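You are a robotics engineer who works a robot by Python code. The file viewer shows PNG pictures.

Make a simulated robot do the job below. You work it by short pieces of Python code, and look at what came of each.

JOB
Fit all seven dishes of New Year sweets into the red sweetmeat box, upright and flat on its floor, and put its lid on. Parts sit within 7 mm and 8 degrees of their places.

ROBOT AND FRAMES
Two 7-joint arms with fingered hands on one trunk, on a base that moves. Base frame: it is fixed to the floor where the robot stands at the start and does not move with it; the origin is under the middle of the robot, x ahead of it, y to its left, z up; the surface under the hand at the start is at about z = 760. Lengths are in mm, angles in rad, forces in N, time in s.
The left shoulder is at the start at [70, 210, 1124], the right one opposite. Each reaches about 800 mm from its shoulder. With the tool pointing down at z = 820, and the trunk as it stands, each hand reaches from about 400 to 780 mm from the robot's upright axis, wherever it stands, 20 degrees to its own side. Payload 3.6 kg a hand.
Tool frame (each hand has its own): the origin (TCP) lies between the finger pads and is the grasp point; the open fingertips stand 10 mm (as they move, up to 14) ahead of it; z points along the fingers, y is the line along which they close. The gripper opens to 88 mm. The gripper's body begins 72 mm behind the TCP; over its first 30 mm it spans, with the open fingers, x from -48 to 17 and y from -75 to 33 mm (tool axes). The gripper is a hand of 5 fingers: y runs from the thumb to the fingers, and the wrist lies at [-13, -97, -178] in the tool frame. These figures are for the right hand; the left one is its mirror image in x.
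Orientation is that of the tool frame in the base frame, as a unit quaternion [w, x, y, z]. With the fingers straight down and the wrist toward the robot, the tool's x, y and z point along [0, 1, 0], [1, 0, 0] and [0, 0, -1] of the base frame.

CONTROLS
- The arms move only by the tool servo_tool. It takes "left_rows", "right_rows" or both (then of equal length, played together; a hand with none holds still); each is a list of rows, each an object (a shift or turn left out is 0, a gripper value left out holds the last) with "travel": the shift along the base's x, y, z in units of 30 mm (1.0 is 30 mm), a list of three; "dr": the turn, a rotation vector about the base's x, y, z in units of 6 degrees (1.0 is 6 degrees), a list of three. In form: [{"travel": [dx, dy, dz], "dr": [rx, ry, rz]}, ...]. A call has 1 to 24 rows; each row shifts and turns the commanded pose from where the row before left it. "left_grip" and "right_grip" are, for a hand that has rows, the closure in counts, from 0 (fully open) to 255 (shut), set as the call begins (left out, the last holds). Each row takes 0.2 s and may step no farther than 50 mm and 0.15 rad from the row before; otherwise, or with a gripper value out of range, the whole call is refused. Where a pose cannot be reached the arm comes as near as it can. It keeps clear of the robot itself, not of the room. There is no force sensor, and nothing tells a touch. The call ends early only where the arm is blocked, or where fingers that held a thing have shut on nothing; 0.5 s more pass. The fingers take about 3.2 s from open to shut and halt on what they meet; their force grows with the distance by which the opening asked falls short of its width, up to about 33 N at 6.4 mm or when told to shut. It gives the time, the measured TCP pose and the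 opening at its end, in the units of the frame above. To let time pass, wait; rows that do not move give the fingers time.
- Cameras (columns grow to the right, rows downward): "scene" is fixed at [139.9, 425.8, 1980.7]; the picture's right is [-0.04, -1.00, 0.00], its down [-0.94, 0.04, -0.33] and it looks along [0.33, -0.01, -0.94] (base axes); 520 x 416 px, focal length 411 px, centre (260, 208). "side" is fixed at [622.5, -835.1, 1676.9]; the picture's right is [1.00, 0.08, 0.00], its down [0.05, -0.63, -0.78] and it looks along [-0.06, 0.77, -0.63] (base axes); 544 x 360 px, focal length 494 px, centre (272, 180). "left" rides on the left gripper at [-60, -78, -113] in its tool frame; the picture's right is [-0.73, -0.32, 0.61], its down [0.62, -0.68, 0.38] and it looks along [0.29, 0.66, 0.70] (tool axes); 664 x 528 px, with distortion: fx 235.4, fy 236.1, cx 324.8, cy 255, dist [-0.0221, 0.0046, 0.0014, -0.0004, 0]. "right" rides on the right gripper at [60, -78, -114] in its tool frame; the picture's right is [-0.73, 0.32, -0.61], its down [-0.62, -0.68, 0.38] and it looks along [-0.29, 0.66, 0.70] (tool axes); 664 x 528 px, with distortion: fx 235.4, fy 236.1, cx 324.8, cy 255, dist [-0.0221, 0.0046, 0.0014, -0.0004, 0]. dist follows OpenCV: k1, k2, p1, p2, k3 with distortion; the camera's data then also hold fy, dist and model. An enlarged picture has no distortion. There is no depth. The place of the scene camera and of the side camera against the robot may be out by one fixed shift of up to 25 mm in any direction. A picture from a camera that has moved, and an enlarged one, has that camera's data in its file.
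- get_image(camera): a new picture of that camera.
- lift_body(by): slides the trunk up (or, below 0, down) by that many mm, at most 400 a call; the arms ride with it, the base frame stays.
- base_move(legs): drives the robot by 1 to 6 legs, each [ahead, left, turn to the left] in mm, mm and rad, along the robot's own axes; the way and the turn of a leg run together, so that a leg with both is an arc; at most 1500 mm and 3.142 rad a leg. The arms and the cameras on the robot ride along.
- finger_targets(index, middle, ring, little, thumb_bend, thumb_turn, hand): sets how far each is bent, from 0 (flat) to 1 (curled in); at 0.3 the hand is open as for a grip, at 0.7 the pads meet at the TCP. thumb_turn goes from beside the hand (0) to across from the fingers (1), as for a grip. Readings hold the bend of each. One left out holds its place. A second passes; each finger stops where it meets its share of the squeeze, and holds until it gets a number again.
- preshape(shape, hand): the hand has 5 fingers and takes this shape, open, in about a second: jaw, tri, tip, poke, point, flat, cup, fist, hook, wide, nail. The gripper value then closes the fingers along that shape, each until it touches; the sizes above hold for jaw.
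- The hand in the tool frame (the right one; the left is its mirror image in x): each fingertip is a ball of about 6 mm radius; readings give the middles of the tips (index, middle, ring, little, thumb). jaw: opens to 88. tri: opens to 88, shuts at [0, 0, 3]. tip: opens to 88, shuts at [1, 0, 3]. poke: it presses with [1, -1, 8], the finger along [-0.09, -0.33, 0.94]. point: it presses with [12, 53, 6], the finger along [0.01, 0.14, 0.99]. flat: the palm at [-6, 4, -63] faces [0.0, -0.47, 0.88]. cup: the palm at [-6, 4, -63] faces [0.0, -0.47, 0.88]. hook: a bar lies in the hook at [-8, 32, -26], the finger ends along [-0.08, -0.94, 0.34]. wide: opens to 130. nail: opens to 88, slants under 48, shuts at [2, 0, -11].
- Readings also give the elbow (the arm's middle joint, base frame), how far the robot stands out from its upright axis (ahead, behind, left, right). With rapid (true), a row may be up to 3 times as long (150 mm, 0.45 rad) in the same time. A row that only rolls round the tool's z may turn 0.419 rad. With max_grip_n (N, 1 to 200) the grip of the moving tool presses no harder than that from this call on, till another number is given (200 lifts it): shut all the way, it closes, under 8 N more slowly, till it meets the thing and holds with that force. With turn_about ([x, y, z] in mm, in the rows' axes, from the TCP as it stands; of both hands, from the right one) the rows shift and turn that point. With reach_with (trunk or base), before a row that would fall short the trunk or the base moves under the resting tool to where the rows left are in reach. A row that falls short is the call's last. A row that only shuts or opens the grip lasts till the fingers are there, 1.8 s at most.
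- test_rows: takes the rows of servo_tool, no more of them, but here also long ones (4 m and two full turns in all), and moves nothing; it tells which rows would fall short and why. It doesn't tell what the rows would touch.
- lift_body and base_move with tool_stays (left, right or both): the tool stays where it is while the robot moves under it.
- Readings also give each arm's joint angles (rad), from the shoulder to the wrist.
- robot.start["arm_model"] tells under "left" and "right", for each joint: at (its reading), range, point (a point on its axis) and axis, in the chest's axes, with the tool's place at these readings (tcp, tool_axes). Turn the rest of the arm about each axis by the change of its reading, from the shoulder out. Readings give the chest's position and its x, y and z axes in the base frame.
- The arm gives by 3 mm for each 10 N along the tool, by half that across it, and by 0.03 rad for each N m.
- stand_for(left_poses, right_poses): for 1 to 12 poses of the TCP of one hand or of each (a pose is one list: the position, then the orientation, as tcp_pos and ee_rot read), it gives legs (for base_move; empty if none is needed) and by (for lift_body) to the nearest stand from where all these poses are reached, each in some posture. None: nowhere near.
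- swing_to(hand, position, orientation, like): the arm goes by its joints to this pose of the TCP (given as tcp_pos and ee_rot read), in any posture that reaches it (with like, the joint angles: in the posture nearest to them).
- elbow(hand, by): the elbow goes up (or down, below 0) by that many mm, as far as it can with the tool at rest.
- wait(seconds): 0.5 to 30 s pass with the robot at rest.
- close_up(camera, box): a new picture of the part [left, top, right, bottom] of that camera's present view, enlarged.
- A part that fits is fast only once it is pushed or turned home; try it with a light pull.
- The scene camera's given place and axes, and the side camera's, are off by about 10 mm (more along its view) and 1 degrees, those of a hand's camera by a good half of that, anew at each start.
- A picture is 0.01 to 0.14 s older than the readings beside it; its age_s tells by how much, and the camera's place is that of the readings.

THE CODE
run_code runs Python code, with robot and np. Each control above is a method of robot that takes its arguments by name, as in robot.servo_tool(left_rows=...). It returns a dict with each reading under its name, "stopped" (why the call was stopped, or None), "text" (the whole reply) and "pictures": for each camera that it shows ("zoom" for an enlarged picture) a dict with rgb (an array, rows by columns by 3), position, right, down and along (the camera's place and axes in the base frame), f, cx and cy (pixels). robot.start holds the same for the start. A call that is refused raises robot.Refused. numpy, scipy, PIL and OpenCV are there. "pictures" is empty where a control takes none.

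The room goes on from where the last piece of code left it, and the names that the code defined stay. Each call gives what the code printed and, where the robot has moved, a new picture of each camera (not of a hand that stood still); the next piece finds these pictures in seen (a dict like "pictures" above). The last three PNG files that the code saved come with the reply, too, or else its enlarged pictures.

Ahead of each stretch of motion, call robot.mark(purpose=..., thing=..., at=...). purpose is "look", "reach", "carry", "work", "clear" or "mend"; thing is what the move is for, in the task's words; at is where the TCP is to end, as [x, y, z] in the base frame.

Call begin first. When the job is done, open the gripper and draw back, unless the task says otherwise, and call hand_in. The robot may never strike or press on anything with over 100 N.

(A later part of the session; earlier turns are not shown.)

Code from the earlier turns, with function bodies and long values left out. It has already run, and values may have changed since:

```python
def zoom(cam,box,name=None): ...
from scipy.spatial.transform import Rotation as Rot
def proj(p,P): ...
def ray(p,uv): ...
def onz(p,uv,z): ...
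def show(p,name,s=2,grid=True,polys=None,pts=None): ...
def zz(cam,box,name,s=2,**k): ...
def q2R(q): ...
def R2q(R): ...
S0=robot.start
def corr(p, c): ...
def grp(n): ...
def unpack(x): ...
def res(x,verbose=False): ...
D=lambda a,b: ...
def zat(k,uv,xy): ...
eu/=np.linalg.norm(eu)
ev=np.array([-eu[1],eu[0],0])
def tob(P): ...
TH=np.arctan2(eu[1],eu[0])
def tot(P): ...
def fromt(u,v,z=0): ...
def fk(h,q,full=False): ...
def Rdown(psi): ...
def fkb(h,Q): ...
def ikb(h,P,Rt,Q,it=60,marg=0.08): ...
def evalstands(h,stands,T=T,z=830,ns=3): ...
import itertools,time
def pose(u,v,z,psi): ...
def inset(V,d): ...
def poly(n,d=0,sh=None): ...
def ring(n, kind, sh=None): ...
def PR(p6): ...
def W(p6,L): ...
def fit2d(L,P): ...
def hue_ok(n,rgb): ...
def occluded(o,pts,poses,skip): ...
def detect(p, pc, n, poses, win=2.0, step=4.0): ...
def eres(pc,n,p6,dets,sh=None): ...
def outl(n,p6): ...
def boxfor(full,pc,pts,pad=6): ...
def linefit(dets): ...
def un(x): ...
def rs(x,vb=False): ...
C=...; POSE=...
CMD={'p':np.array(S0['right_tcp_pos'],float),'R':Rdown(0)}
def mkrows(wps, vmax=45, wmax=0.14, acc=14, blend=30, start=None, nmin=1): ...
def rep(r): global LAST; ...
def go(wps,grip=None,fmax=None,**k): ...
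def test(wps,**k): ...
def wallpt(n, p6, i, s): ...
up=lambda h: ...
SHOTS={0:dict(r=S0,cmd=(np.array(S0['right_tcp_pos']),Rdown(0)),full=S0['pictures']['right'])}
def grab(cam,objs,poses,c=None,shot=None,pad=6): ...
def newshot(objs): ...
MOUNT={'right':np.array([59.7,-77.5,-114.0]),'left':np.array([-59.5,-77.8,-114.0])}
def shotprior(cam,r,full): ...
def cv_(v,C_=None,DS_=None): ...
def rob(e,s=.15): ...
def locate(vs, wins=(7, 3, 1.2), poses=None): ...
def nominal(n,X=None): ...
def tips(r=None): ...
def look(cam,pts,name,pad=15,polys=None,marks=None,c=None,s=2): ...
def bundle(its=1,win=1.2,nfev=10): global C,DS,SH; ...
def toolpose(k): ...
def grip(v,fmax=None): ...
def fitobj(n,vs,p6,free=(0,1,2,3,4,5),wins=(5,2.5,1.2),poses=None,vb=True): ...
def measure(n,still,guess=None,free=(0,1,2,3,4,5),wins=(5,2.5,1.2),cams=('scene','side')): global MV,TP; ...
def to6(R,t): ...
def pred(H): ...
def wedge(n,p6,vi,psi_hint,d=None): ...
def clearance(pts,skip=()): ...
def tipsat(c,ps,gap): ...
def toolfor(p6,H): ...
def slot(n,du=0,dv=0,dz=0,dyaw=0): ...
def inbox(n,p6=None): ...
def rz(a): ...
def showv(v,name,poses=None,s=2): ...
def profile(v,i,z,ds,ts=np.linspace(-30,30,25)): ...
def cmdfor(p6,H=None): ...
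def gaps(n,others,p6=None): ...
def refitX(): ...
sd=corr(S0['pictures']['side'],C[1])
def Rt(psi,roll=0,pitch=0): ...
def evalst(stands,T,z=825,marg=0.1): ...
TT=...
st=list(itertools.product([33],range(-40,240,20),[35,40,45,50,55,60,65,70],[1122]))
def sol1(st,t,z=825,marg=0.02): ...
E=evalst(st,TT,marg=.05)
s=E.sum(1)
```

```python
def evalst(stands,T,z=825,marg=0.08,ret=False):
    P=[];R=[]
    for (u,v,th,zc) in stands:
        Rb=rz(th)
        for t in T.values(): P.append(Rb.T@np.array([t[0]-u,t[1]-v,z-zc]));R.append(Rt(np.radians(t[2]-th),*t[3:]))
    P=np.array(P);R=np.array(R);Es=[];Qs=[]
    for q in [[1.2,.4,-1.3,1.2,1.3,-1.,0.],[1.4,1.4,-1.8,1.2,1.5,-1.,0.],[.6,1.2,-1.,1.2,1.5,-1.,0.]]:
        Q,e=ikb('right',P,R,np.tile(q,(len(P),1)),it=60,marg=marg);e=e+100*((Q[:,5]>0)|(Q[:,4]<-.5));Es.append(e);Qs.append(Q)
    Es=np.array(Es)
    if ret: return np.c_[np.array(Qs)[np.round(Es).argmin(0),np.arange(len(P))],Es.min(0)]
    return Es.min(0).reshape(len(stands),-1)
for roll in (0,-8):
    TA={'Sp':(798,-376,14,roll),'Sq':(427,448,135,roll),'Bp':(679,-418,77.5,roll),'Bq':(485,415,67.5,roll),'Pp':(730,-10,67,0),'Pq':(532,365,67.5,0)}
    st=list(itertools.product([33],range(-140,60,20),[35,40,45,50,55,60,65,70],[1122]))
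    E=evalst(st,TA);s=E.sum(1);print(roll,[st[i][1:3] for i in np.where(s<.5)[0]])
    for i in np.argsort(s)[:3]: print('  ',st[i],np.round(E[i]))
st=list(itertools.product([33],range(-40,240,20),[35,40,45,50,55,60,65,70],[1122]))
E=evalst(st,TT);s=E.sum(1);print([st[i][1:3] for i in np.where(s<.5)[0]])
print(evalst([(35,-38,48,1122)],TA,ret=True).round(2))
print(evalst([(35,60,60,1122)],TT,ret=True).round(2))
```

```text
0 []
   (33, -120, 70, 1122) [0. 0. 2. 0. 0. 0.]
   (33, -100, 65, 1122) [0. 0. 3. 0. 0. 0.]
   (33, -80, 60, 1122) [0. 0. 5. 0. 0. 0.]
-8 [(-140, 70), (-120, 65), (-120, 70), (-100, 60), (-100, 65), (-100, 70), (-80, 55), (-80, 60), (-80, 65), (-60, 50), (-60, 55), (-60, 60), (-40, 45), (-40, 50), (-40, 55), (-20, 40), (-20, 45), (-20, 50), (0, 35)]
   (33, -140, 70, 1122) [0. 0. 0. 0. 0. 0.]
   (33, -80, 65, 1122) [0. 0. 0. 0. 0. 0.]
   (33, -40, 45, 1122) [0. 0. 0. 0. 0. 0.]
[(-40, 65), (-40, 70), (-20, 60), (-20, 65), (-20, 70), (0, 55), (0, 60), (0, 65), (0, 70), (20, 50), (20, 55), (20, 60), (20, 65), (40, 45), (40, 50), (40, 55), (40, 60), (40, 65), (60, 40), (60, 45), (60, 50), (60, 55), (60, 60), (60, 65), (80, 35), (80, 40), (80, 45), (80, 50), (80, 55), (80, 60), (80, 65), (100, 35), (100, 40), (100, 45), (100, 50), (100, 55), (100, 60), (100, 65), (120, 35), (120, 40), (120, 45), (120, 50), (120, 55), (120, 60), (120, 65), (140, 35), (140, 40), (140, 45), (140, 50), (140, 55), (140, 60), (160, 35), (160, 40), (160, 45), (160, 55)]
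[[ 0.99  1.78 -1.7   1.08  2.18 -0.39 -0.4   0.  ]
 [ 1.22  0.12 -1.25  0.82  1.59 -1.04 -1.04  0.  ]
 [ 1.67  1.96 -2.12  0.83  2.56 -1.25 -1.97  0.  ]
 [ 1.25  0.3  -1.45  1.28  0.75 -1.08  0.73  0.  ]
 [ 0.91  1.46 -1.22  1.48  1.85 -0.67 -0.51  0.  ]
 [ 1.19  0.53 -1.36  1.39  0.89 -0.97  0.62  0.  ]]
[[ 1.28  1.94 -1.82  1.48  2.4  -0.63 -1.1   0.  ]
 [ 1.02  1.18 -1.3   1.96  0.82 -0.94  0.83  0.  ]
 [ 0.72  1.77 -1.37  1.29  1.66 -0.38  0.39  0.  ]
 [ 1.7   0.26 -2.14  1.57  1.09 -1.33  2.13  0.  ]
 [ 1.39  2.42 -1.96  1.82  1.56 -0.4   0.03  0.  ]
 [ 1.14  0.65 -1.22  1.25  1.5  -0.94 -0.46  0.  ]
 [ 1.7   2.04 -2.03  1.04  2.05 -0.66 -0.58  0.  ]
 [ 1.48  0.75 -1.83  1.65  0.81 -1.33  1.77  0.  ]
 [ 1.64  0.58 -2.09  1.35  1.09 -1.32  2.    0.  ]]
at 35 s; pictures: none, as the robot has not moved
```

```python
p=CMD['p'].copy();e=p+up(85)-40*ev+10*eu
robot.mark(purpose='clear',thing='green medium triangular dish',at=[float(v) for v in e])
go([(p+up(30),None),(e,None)],vmax=35,acc=12,blend=12)
robot.mark(purpose='reach',thing='white square dish',at=[float(v) for v in POSE['S'][:3]-up(6)])
r=robot.base_move(legs=[[0.0,0.0,float(np.radians(51)+TH-0.717)]],tool_stays='right');rep(r);print(r['text'][-60:])
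def stand():
    b=LAST['robot x, y, heading'];t=tot([b[0],b[1],0]);return (t[0],t[1],np.degrees(b[2]-TH),LAST['chest position'][2])
def simswing(qe):
    s=stand();Q=np.linspace(LAST['right_joint angles'],qe,11);p,R,pts,_=fkb('right',Q);Rb=rz(s[2]);o=np.array([s[0],s[1],s[3]])
    print(np.c_[p@Rb.T+o,(p+R@MOUNT['right'])@Rb.T+o,pts[:,5]@Rb.T+o,pts[:,3]@Rb.T+o].round())
print(stand())
for t in [(600,60,45,-8),(560,160,55,-8)]:
    qe=evalst([stand()],{'a':t},z=885,ret=True)[0];print(qe);simswing(qe[:7])
```

```text
t 37.2 stopped None tcp [269.4 456.8 882.8] err [-1.574 -0.314  0.781] rot err deg [-0.058 -0.009  0.086]
 gap 72.1 [0.37, 0.37, 0.95, 0.97, 0.37, 0.98] [[8.0, 42.4, 2.7], [-7.4, 42.3, 2.7], [-21.1, -5.6, -46.8], [-31.2, -7.5, -52.4], [0.1, -43.0, 2.7]]
 q [1.37, -0.082, -1.543, 1.396, -2.19, 1.049, -2.395] elbow [432.1, 99.1, 1062.5] base [46.4, -22.7, 0.717] chest [48.7, -20.1, 1123.1]
t 42.2 stopped None tcp [270.5 453.5 883.4] err [-0.474 -3.614  1.381] rot err deg [-0.059  0.221 -0.142]
 gap 72.1 [0.37, 0.37, 0.95, 0.97, 0.37, 0.98] [[8.0, 42.4, 2.7], [-7.4, 42.3, 2.7], [-21.1, -5.6, -46.8], [-31.2, -7.5, -52.4], [0.1, -43.0, 2.7]]
 q [1.339, 0.679, -1.501, 1.967, -2.332, 1.204, -2.04] elbow [509.5, 163.9, 1065.5] base [47.9, -23.6, 1.252] chest [50.2, -20.7, 1124.1]
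0.0019], [-0.9517, 0.3069, -0.0011], [-0.0005, 0.0021, 1.0]]
(np.float64(35.97245104119116), np.float64(-39.463309112251416), np.float64(50.313942224428594), 1124.1)
[ 1.077  1.531 -1.292  2.244  0.808 -1.105  0.962  0.   ]
[[ 418.  319.  886.  335.  267. 1000.  395.  220. 1062.  533.  -38. 1067.]
 [ 364.  308.  894.  344.  264. 1036.  417.  201. 1059.  539.  -65. 1065.]
 [ 331.  305.  933.  381.  262. 1068.  436.  181. 1056.  543.  -91. 1064.]
 [ 334.  310.  987.  437.  253. 1080.  454.  160. 1053.  545. -118. 1065.]
 [ 374.  316. 1034.  494.  233. 1066.  470.  138. 1052.  544. -144. 1067.]
 [ 440.  314. 1057.  533.  199. 1033.  484.  116. 1051.  542. -171. 1071.]
 [ 514.  295. 1050.  545.  158.  997.  496.   93. 1051.  538. -196. 1076.]
 [ 577.  256. 1017.  534.  119.  973.  505.   69. 1053.  531. -221. 1083.]
 [ 615.  199.  970.  512.   90.  967.  513.   46. 1055.  523. -245. 1091.]
 [ 622.  131.  921.  496.   71.  976.  519.   23. 1058.  514. -267. 1101.]
 [ 600.   60.  885.  492.   58.  990.  523.    0. 1063.  502. -288. 1112.]]
[ 1.161  1.208 -1.317  2.158  0.787 -1.23   0.92   0.   ]
[[ 418.  319.  886.  335.  267. 1000.  395.  220. 1062.  533.  -38. 1067.]
 [ 352.  316.  899.  334.  270. 1040.  408.  208. 1061.  537.  -55. 1066.]
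 [ 309.  319.  944.  362.  273. 1077.  421.  196. 1060.  540.  -71. 1064.]
 [ 304.  330. 1003.  411.  274. 1093.  433.  184. 1060.  542.  -88. 1064.]
 [ 337.  343. 1056.  462.  265. 1081.  444.  171. 1059.  544. -104. 1064.]
 [ 399.  351. 1082.  499.  245. 1049.  454.  158. 1059.  545. -121. 1064.]
 [ 470.  346. 1075.  510.  216. 1011.  464.  144. 1059.  545. -137. 1066.]
 [ 532.  323. 1038.  499.  187.  984.  473.  130. 1060.  544. -154. 1067.]
 [ 570.  281.  984.  478.  164.  974.  481.  116. 1060.  542. -170. 1070.]
 [ 579.  225.  928.  460.  149.  980.  488.  102. 1061.  540. -186. 1073.]
 [ 560.  160.  885.  454.  140.  990.  494.   88. 1063.  536. -202. 1077.]]
at 42 s; pictures: scene, right, left, side
```

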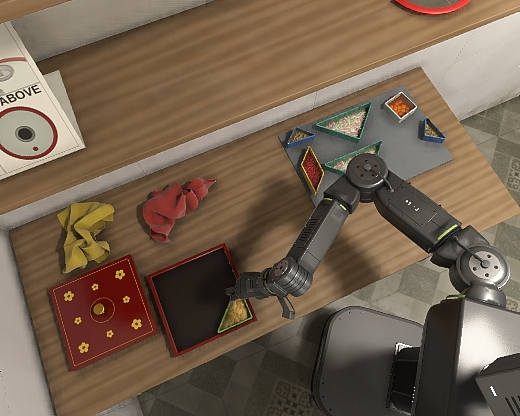

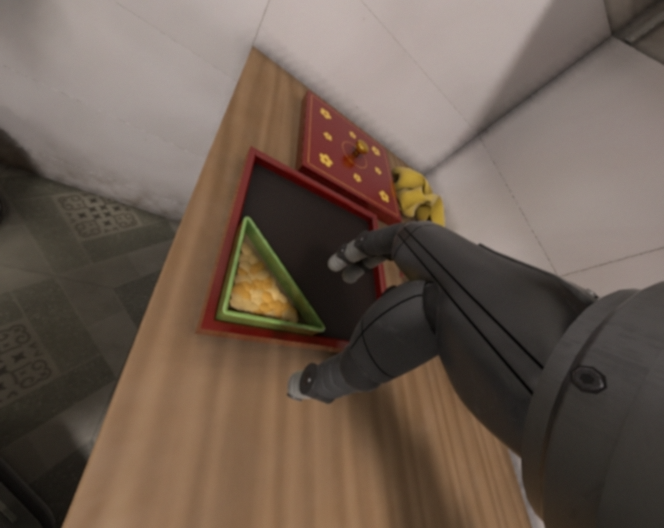

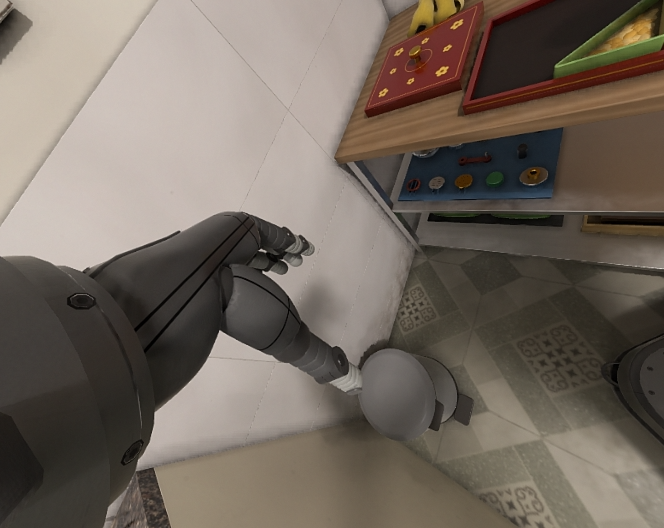

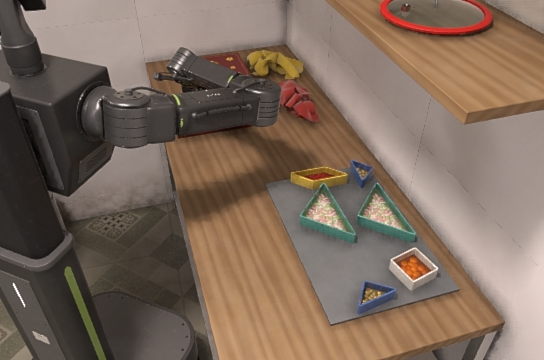

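```python
pl=corr(seen['left'],C[3]);print('counter foot',[tot(onz(pl,uv,0)[0]) for uv in [(400,440),(520,520)]],'top',[tot(onz(pl,uv,900)[0]) for uv in [(155,468),(170,525)]],'left elbow',tot(LAST['left_elbow']),tot(LAST['left_tcp_pos']))
CMD['p']=np.array(LAST['right_tcp_pos'])
H_=measure('M',['X','D'],wins=(3,1.2),cams=('scene',));print(inbox('M'),gaps('M',[]));KCAL=[len(SHOTS)-1]
qe=evalst([stand()],{'a':(620,20,42,-8)},z=885,ret=True)[0]
pp=fromt(620,20,885);RR=Rt(np.radians(42)+TH,-8)
r=robot.swing_to(hand='right',position=[float(v) for v in pp],orientation=[float(v) for v in R2q(RR)],like=[float(v) for v in qe[:7]])
CMD['p']=pp;CMD['R']=RR;rep(r)
psS=POSE['S'][3]-np.pi/4;RS=Rt(psS,-8);cS=POSE['S'][:3]
print(clearance(tipsat(cS,psS,87)),clearance(tipsat(cS,psS,87),['S']))
sq=slot('S')
test([(cS+up(30),RS),(cS-up(7),None)])
print(robot.test_rows(right_rows=mkrows([(cS+up(30),RS),(cS-up(7),None),(cS+up(45),None),(sq[:3]+up(42),Rt(sq[3]+np.radians(135),-8)),(sq[:3]-up(7),None)],vmax=90,wmax=.3,acc=90)[0])['text'])
```

```text
counter foot [array([-496.833,  737.535,    0.   ]), array([-481.671,  348.222,    0.   ])] top [array([-472.109,  864.003,  900.   ]), array([-475.049,  756.231,  900.   ])] left elbow [-355.14   274.887 1083.5  ] [ -87.779  513.637 1035.5  ]
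cam in tool [  57.801  -76.151 -113.247] [-0.289  0.658  0.695] [-0.726  0.322 -0.607]
('right', 13) [ 1.039 -2.208  0.314 -0.002 -0.001  0.001] 8 2.8
M [242.899 496.797 803.657] yaw/tilt deg [21.59  0.19 -0.08] sd [0.1  0.14 0.37] [0.17 0.53 0.41]
    right o1:0.0 i0:0.1 i2:-0.1
    scene o1:-0.1 i2:0.1
tool [271.765 456.838 883.812] vs cmd [1.265 3.338 0.412] [-0.02   0.375 -0.243]
in hand: centroid [27.408 38.435 81.402] up axis deg [1.606 0.518] yaw 157.37379540167677
[-1.27 -1.25  0.92  0.04  0.15 -0.14] {'near': -0.3, 'right': -0.2}
t 46.7 stopped None tcp [570.1 245.5 885. ] err [0.23  0.453 0.   ] rot err deg [-0.205  0.154  0.134]
 gap 72.1 [0.37, 0.37, 0.95, 0.97, 0.37, 0.98] [[8.0, 42.4, 2.7], [-7.4, 42.3, 2.7], [-21.1, -5.6, -46.8], [-31.2, -7.5, -52.4], [0.1, -43.0, 2.7]]
 q [0.96, 1.682, -1.216, 2.246, 0.843, -0.995, 0.949] elbow [565.0, -115.6, 1135.7] base [48.0, -23.6, 1.252] chest [50.7, -21.5, 1123.2]
[('S', 5.6), ('S', 5.6), ('S', 5.8)] [('Lf', 56.7), ('Lf', 70.4), ('Bi', 37.8)]
14 rows: every row is in reach
right fingertips at the last pose, as now bent (base frame): [[910.0, -29.0, 789.0], [919.0, -41.0, 791.0], [884.0, -73.0, 842.0], [888.0, -82.0, 849.0], [845.0, -84.0, 790.0]]
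every row is in reach
right fingertips at the last pose, as now bent (base frame): [[193.0, 583.0, 792.0], [199.0, 598.0, 794.0], [245.0, 584.0, 846.0], [250.0, 592.0, 852.0], [274.0, 557.0, 793.0]]
at 47 s; pictures: scene, right, side, 211_zoom.png, 212_zoom.png, 214_zoom.png
```

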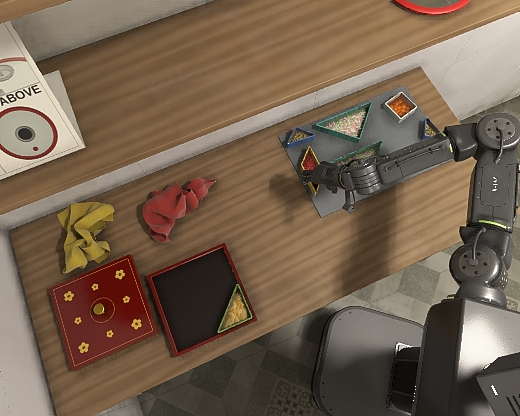

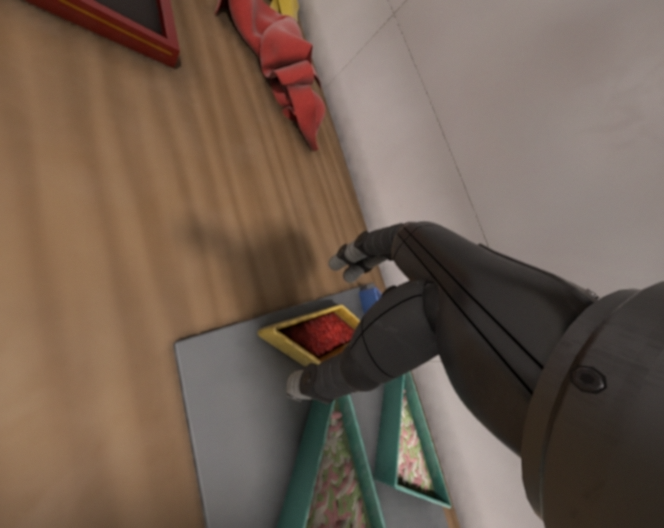

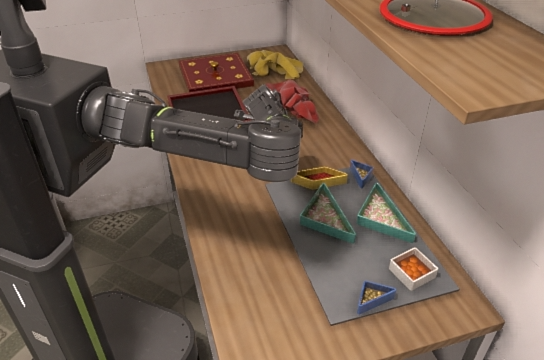

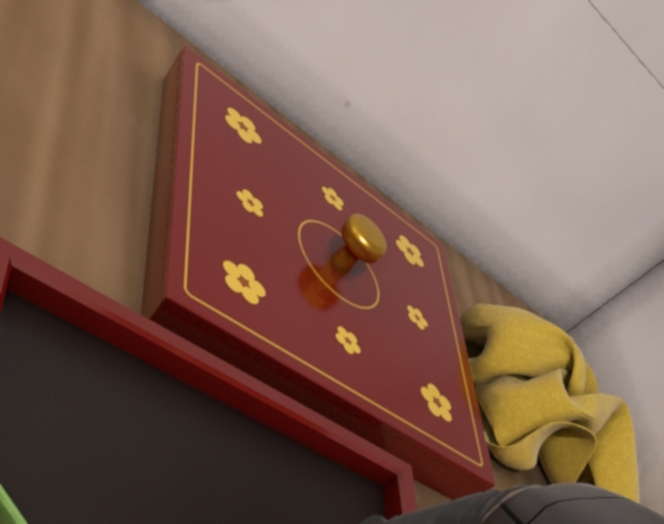

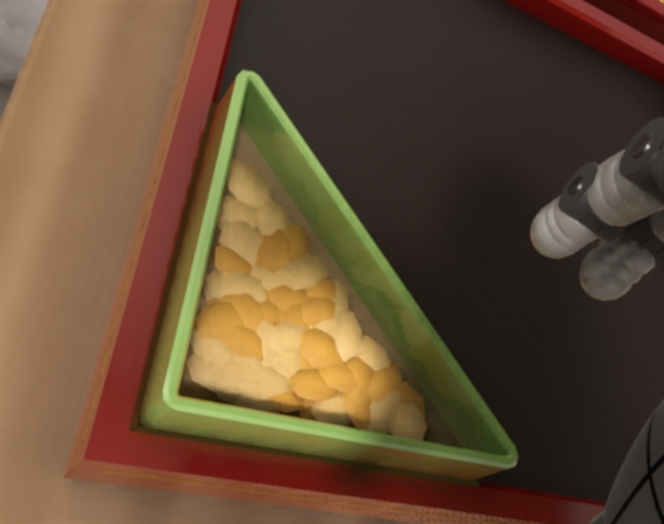

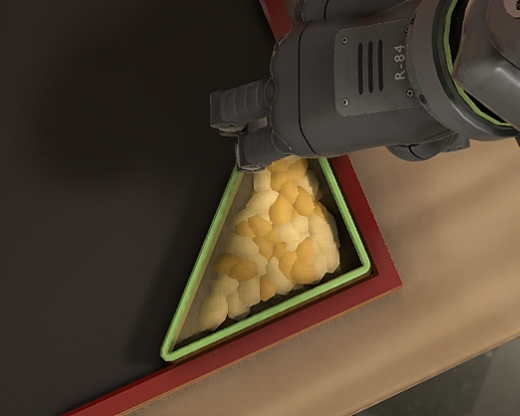

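```python
FD=13.1
NAME={'S':'white square dish','Bi':'first small blue triangular dish','P':'yellow parallelogram dish','Bo':'second small blue triangular dish','Ll':'first large teal triangular dish','Lf':'second large teal triangular dish','M':'green medium triangular dish','D':'lid of the sweetmeat box'}
def mark(pu,n,at): robot.mark(purpose=pu,thing=NAME[n],at=[float(v) for v in at])
def fix(p,R=None): return (CMD['p']+p-TP[0],None if R is None else R@TP[1].T@CMD['R'])
mark('reach','S',cS-up(6))
go([(cS+up(45),RS),(cS+up(22),None)],grip=0,blend=25)
H_=measure('S',['Lf','Ll','Bo'],free=(0,1,3))
assert np.linalg.norm(TP[0]-CMD['p'])<5
go([fix(cS+up(12),RS),fix(cS-up(6))],vmax=12,acc=7,blend=5)
grip(255,fmax=15)
H_=measure('S',['Lf','Ll','Bo'])
showv(MV[0],'a')
```

```text
t 50.5 stopped None tcp [879.  -59.4 821.3] err [-0.833 -0.514 -0.533] rot err deg [-0.154 -0.055  0.078]
 gap 87.8 [0.3, 0.3, 0.95, 0.97, 0.3, 0.97] [[8.1, 49.3, 1.8], [-8.1, 50.6, 3.9], [-21.1, -5.6, -46.8], [-31.2, -7.5, -52.4], [0.1, -50.3, 0.2]]
 q [1.187, 1.85, -1.885, 1.091, 2.159, -0.379, -0.414] elbow [543.0, -168.1, 1138.3] base [48.0, -23.6, 1.252] chest [49.7, -23.7, 1124.2]
cam in tool [  59.761  -76.176 -113.469] [-0.29   0.658  0.695] [-0.727  0.321 -0.607]
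('right', 14) [ 0.905 -0.822 -1.111  0.001  0.    -0.001] 3 0.1
S [879.871 -58.838 799.833] yaw/tilt deg [80.26  0.    0.  ] sd [0.05 0.05 0.  ] [0.12 0.   0.  ]
    right o2:-0.0 o3:0.1 i0:0.1 i1:0.0 b1:0.2
    scene o2:0.1 o3:0.3 i0:0.1 i1:-0.0 b1:0.0
    side o0:0.2 o3:0.1 i1:0.1 i2:0.1 b1:0.1 b2:0.0
tool [880.087 -58.04  822.466] vs cmd [0.254 0.846 0.633] [-0.029 -0.131  0.066]
in hand: centroid [ 2.668 -0.673 22.481] up axis deg [-8.072  0.09 ] yaw 45.33785484907053
t 51.7 stopped None tcp [879.4 -59.7 792.7] err [-0.18   0.032 -0.499] rot err deg [-0.183 -0.186  0.144]
 gap 87.8 [0.3, 0.3, 0.95, 0.97, 0.3, 0.97] [[8.1, 49.3, 1.8], [-8.1, 50.6, 3.9], [-21.1, -5.6, -46.8], [-31.2, -7.5, -52.4], [0.1, -50.3, 0.2]]
 q [1.302, 1.798, -2.066, 1.031, 2.292, -0.328, -0.525] elbow [548.4, -160.4, 1124.2] base [48.0, -23.6, 1.252] chest [49.8, -23.6, 1124.2]
t 53.4 stopped None tcp [879.6 -59.4 792.7] err [ 0.02   0.332 -0.499] rot err deg [-0.081 -0.238  0.151]
 gap 74.9 [0.38, 0.38, 0.99, 1.0, 0.34, 0.98] [[7.2, 40.6, 2.7], [-8.4, 41.9, 4.4], [-20.7, -5.9, -51.7], [-31.1, -5.4, -57.1], [0.0, -44.1, 2.3]]
 q [1.302, 1.798, -2.066, 1.031, 2.292, -0.326, -0.524] elbow [548.4, -160.4, 1124.2] base [48.0, -23.6, 1.252] chest [49.7, -23.6, 1124.2]
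cam in tool [  59.926  -77.587 -114.167] [-0.291  0.658  0.694] [-0.725  0.322 -0.609]
('right', 15) [ 0.541 -1.175 -0.148 -0.    -0.     0.001] 3 0.1
S [879.672 -59.007 799.962] yaw/tilt deg [80.51 -0.31  0.15] sd [0.07 0.09 0.12] [0.17 0.22 0.16]
    right o3:0.1 i0:-0.2 i1:-0.2 b1:0.1
    scene i0:0.1 i1:-1.7
    side o0:0.1 i1:0.1 i2:-0.2 b1:-0.1 b2:0.2
tool [879.996 -58.31  793.842] vs cmd [0.416 1.423 0.643] [-0.028 -0.348  0.109]
in hand: centroid [-1.243 -0.648 -6.006] up axis deg [-7.929  0.479] yaw 45.02425594725587
at 53 s; pictures: scene, right, side, a.png
```

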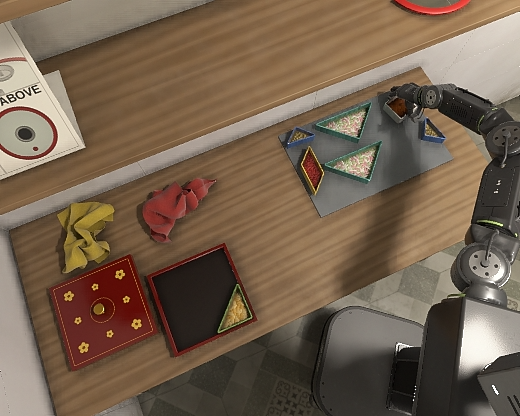

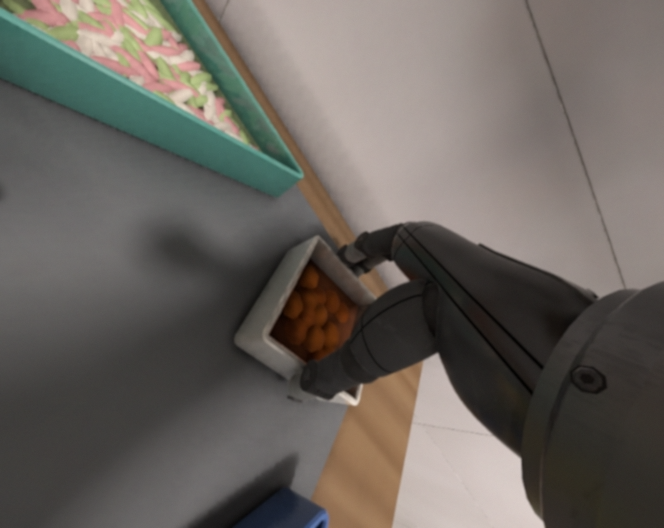

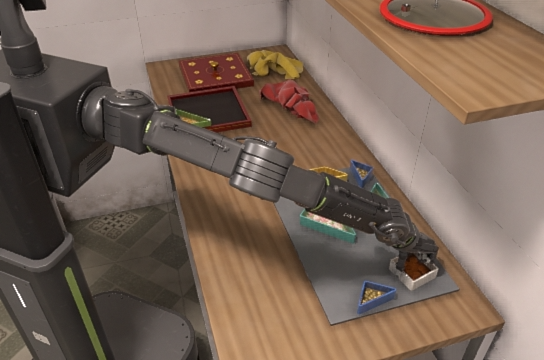

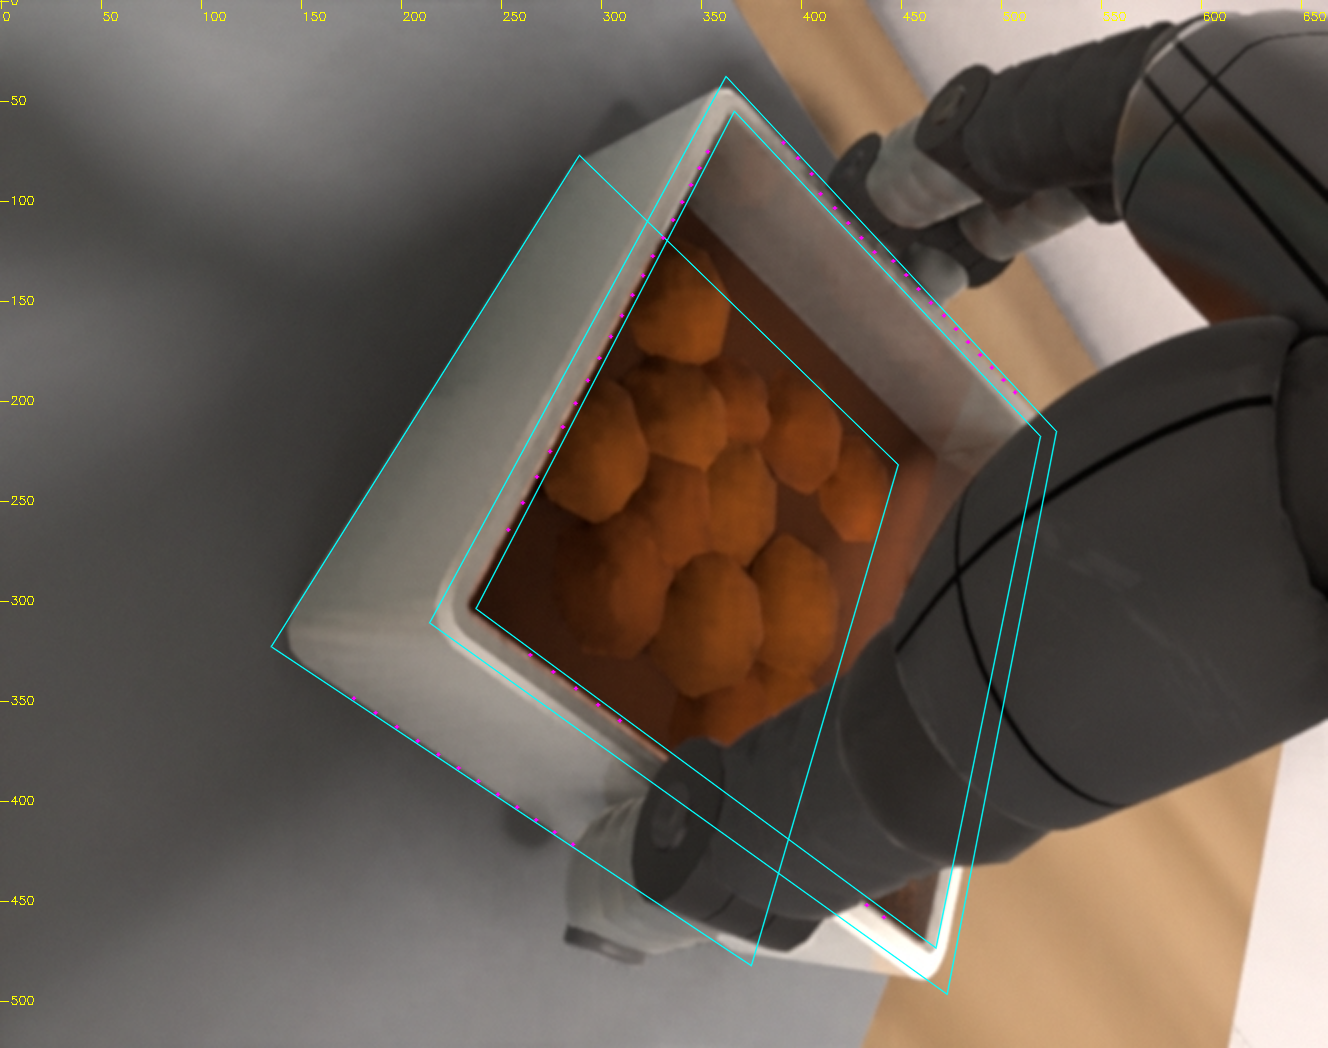

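```python
def ab(a,b): return ((a-b)/2**.5,(a+b)/2**.5)
POSE['S'][3]-=np.pi;H_=(H_[0]@rz(180),H_[1])
def carry(n,hov,zc=848,turn0=0.0,dry=False,via=None,**k):
    ph,Rh=toolfor(hov,H_)
    wps=[(np.r_[CMD['p'][:2],zc],rz(turn0)@CMD['R'])]+(via or [])+[(np.r_[ph[:2],max(zc,ph[2]+4)],Rh),(ph,None)]
    rows=mkrows(wps,blend=14,**k)[0]
    t=robot.test_rows(right_rows=mkrows(wps,blend=14,vmax=70,wmax=.22,acc=25)[0])['text'];print(len(rows),t.split('\n')[0])
    if dry or not t.startswith('every'): print(t);return False
    for i in range(0,len(rows),24): r=robot.servo_tool(right_rows=rows[i:i+24])
    CMD['p']=ph;CMD['R']=Rh;rep(r);return True
mark('carry','S',toolfor(slot('S',*ab(-3.2,-.8)),H_)[0])
if carry('S',slot('S',*ab(3,-.8),38),vmax=49,acc=19,wmax=.148):
    H_=measure('S',['X','D','M'],guess=pred(H_),wins=(6,3,1.2),cams=('scene',));print(inbox('S'),gaps('S',['M']))
    showv(MV[0],'a');showv(MV[1],'b')
```

```text
22 every row is in reach
t 59.1 stopped None tcp [234.4 575.  836.3] err [-0.465 -0.659  0.773] rot err deg [-0.189 -0.019  0.053]
 gap 74.9 [0.38, 0.38, 1.0, 1.0, 0.34, 0.98] [[7.6, 41.0, 3.0], [-7.9, 41.6, 3.6], [-21.2, -3.7, -55.3], [-31.0, -5.2, -58.6], [0.0, -44.1, 2.3]]
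 q [1.21, 0.218, -1.222, 0.955, 1.559, -1.045, -0.96] elbow [396.1, 241.3, 1024.9] base [48.0, -23.6, 1.252] chest [48.8, -19.9, 1122.9]
cam in tool [  59.879  -77.41  -112.377] [-0.291  0.655  0.697] [-0.726  0.323 -0.607]
('right', 16) [3.441 1.708 0.923 0.004 0.    0.001] 7 4.8
S [235.479 577.965 841.18 ] yaw/tilt deg [21.57 -1.41  1.21] sd [0.1  0.12 0.24] [0.2  0.2  0.28]
    right o1:0.1 i2:0.1 i3:-0.1 b2:0.1 b3:0.4
    scene o3:-0.2 i2:-0.1 b2:-0.1
tool [234.92  578.46  835.923] vs cmd [0.054 2.802 0.396] [-0.296  0.165  0.082]
in hand: centroid [-0.47  -0.664 -5.247] up axis deg [-9.354 -0.032] yaw -134.75597255076806
[ 3.33  3.69 37.54  0.01 -0.87  1.64] {'near': 6.0, 'M': [8.1, 8.1, 9.3]}
at 59 s; pictures: scene, right, side, a.png, b.png
```

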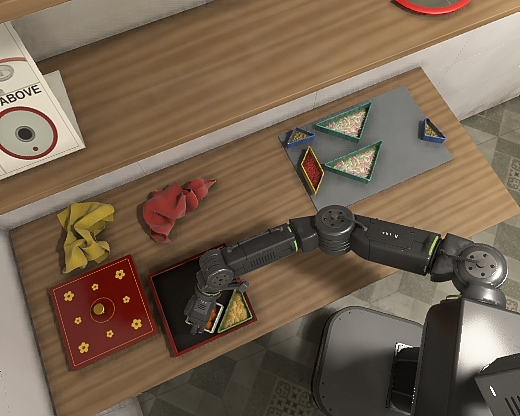

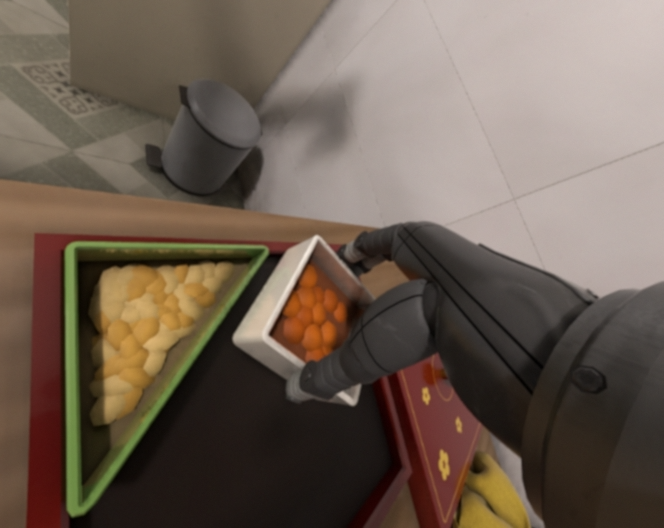

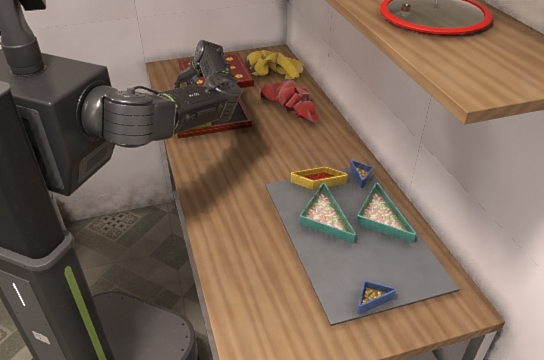

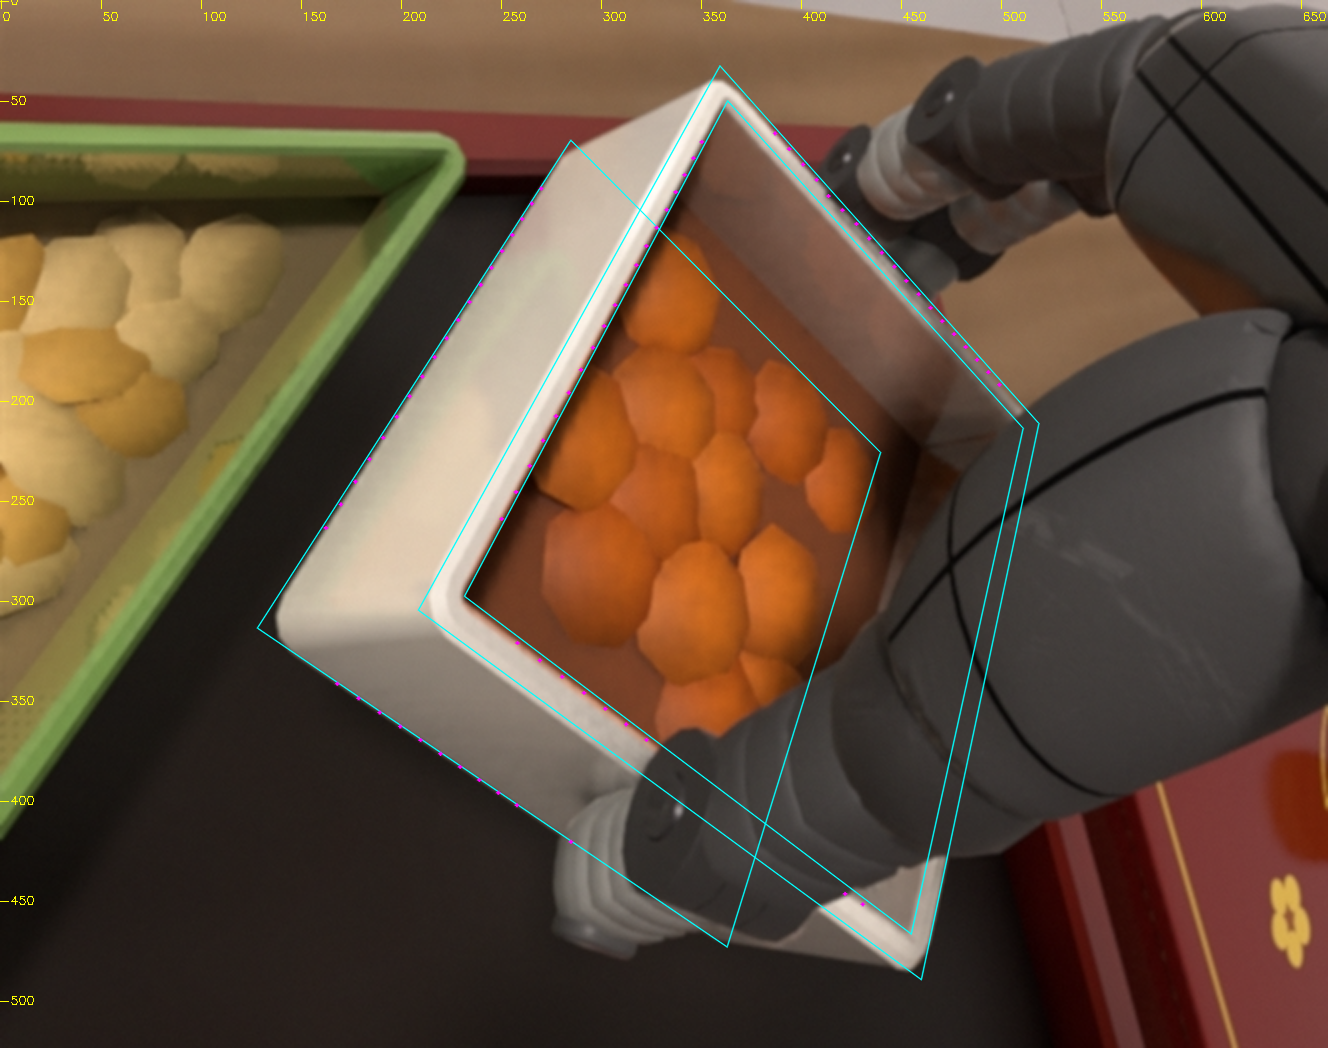

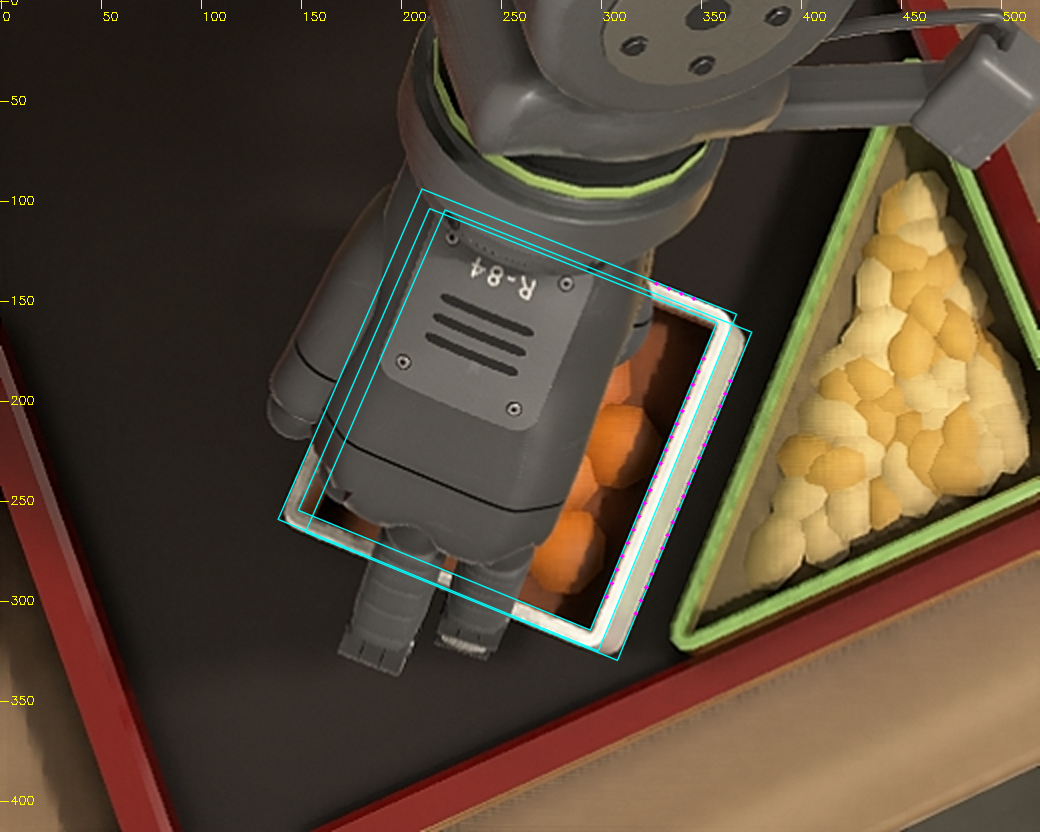

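```python
KCAL.append(len(SHOTS)-1)
wps=[cmdfor(slot('S',*ab(1.5,-.8),28)),cmdfor(slot('S',*ab(0,-.8),2.5)),cmdfor(slot('S',*ab(-3.3,-.8),-0.2))]
go(wps,vmax=10,acc=3.5,blend=3)
H_=measure('S',['X','D','M'],guess=slot('S',*ab(-3.2,-.8)),wins=(4,2,1.2),cams=('scene',));print(inbox('S'),gaps('S',['M']))
showv(MV[0],'a');showv(MV[1],'b')
```

```text
t 60.8 stopped None tcp [232.  568.9 797.7] err [-0.657  1.113 -0.092] rot err deg [ 0.044 -0.076  0.149]
 gap 74.8 [0.38, 0.38, 1.0, 1.0, 0.34, 0.98] [[7.6, 41.0, 3.0], [-7.9, 41.6, 3.6], [-21.2, -3.7, -55.3], [-31.0, -5.2, -58.6], [0.7, -44.3, 3.0]]
 q [1.14, 0.234, -1.241, 0.993, 1.501, -0.967, -0.965] elbow [398.6, 231.9, 1006.0] base [48.0, -23.6, 1.252] chest [48.9, -20.0, 1123.0]
cam in tool [  59.854  -77.898 -114.714] [-0.293  0.656  0.696] [-0.726  0.321 -0.608]
('right', 17) [ 2.004  1.393  1.036  0.002 -0.001  0.001] 7 4.0
S [233.726 569.751 805.119] yaw/tilt deg [21.19 -0.12 -0.51] sd [0.27 0.24 0.57] [0.31 0.44 0.64]
    right o1:-0.0 i2:0.0 i3:0.0
    scene i2:-0.0
tool [232.801 571.024 798.856] vs cmd [0.144 3.237 1.064] [0.013 0.097 0.058]
in hand: centroid [-0.271 -1.354 -6.309] up axis deg [-9.569  0.551] yaw -134.44554988315306
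[-1.32 -3.31  1.48 -0.37 -0.3  -0.43] {'near': 1.4, 'M': [-0.4, 0.1, 1.4]}
at 61 s; pictures: scene, right, side, a.png, b.png
```

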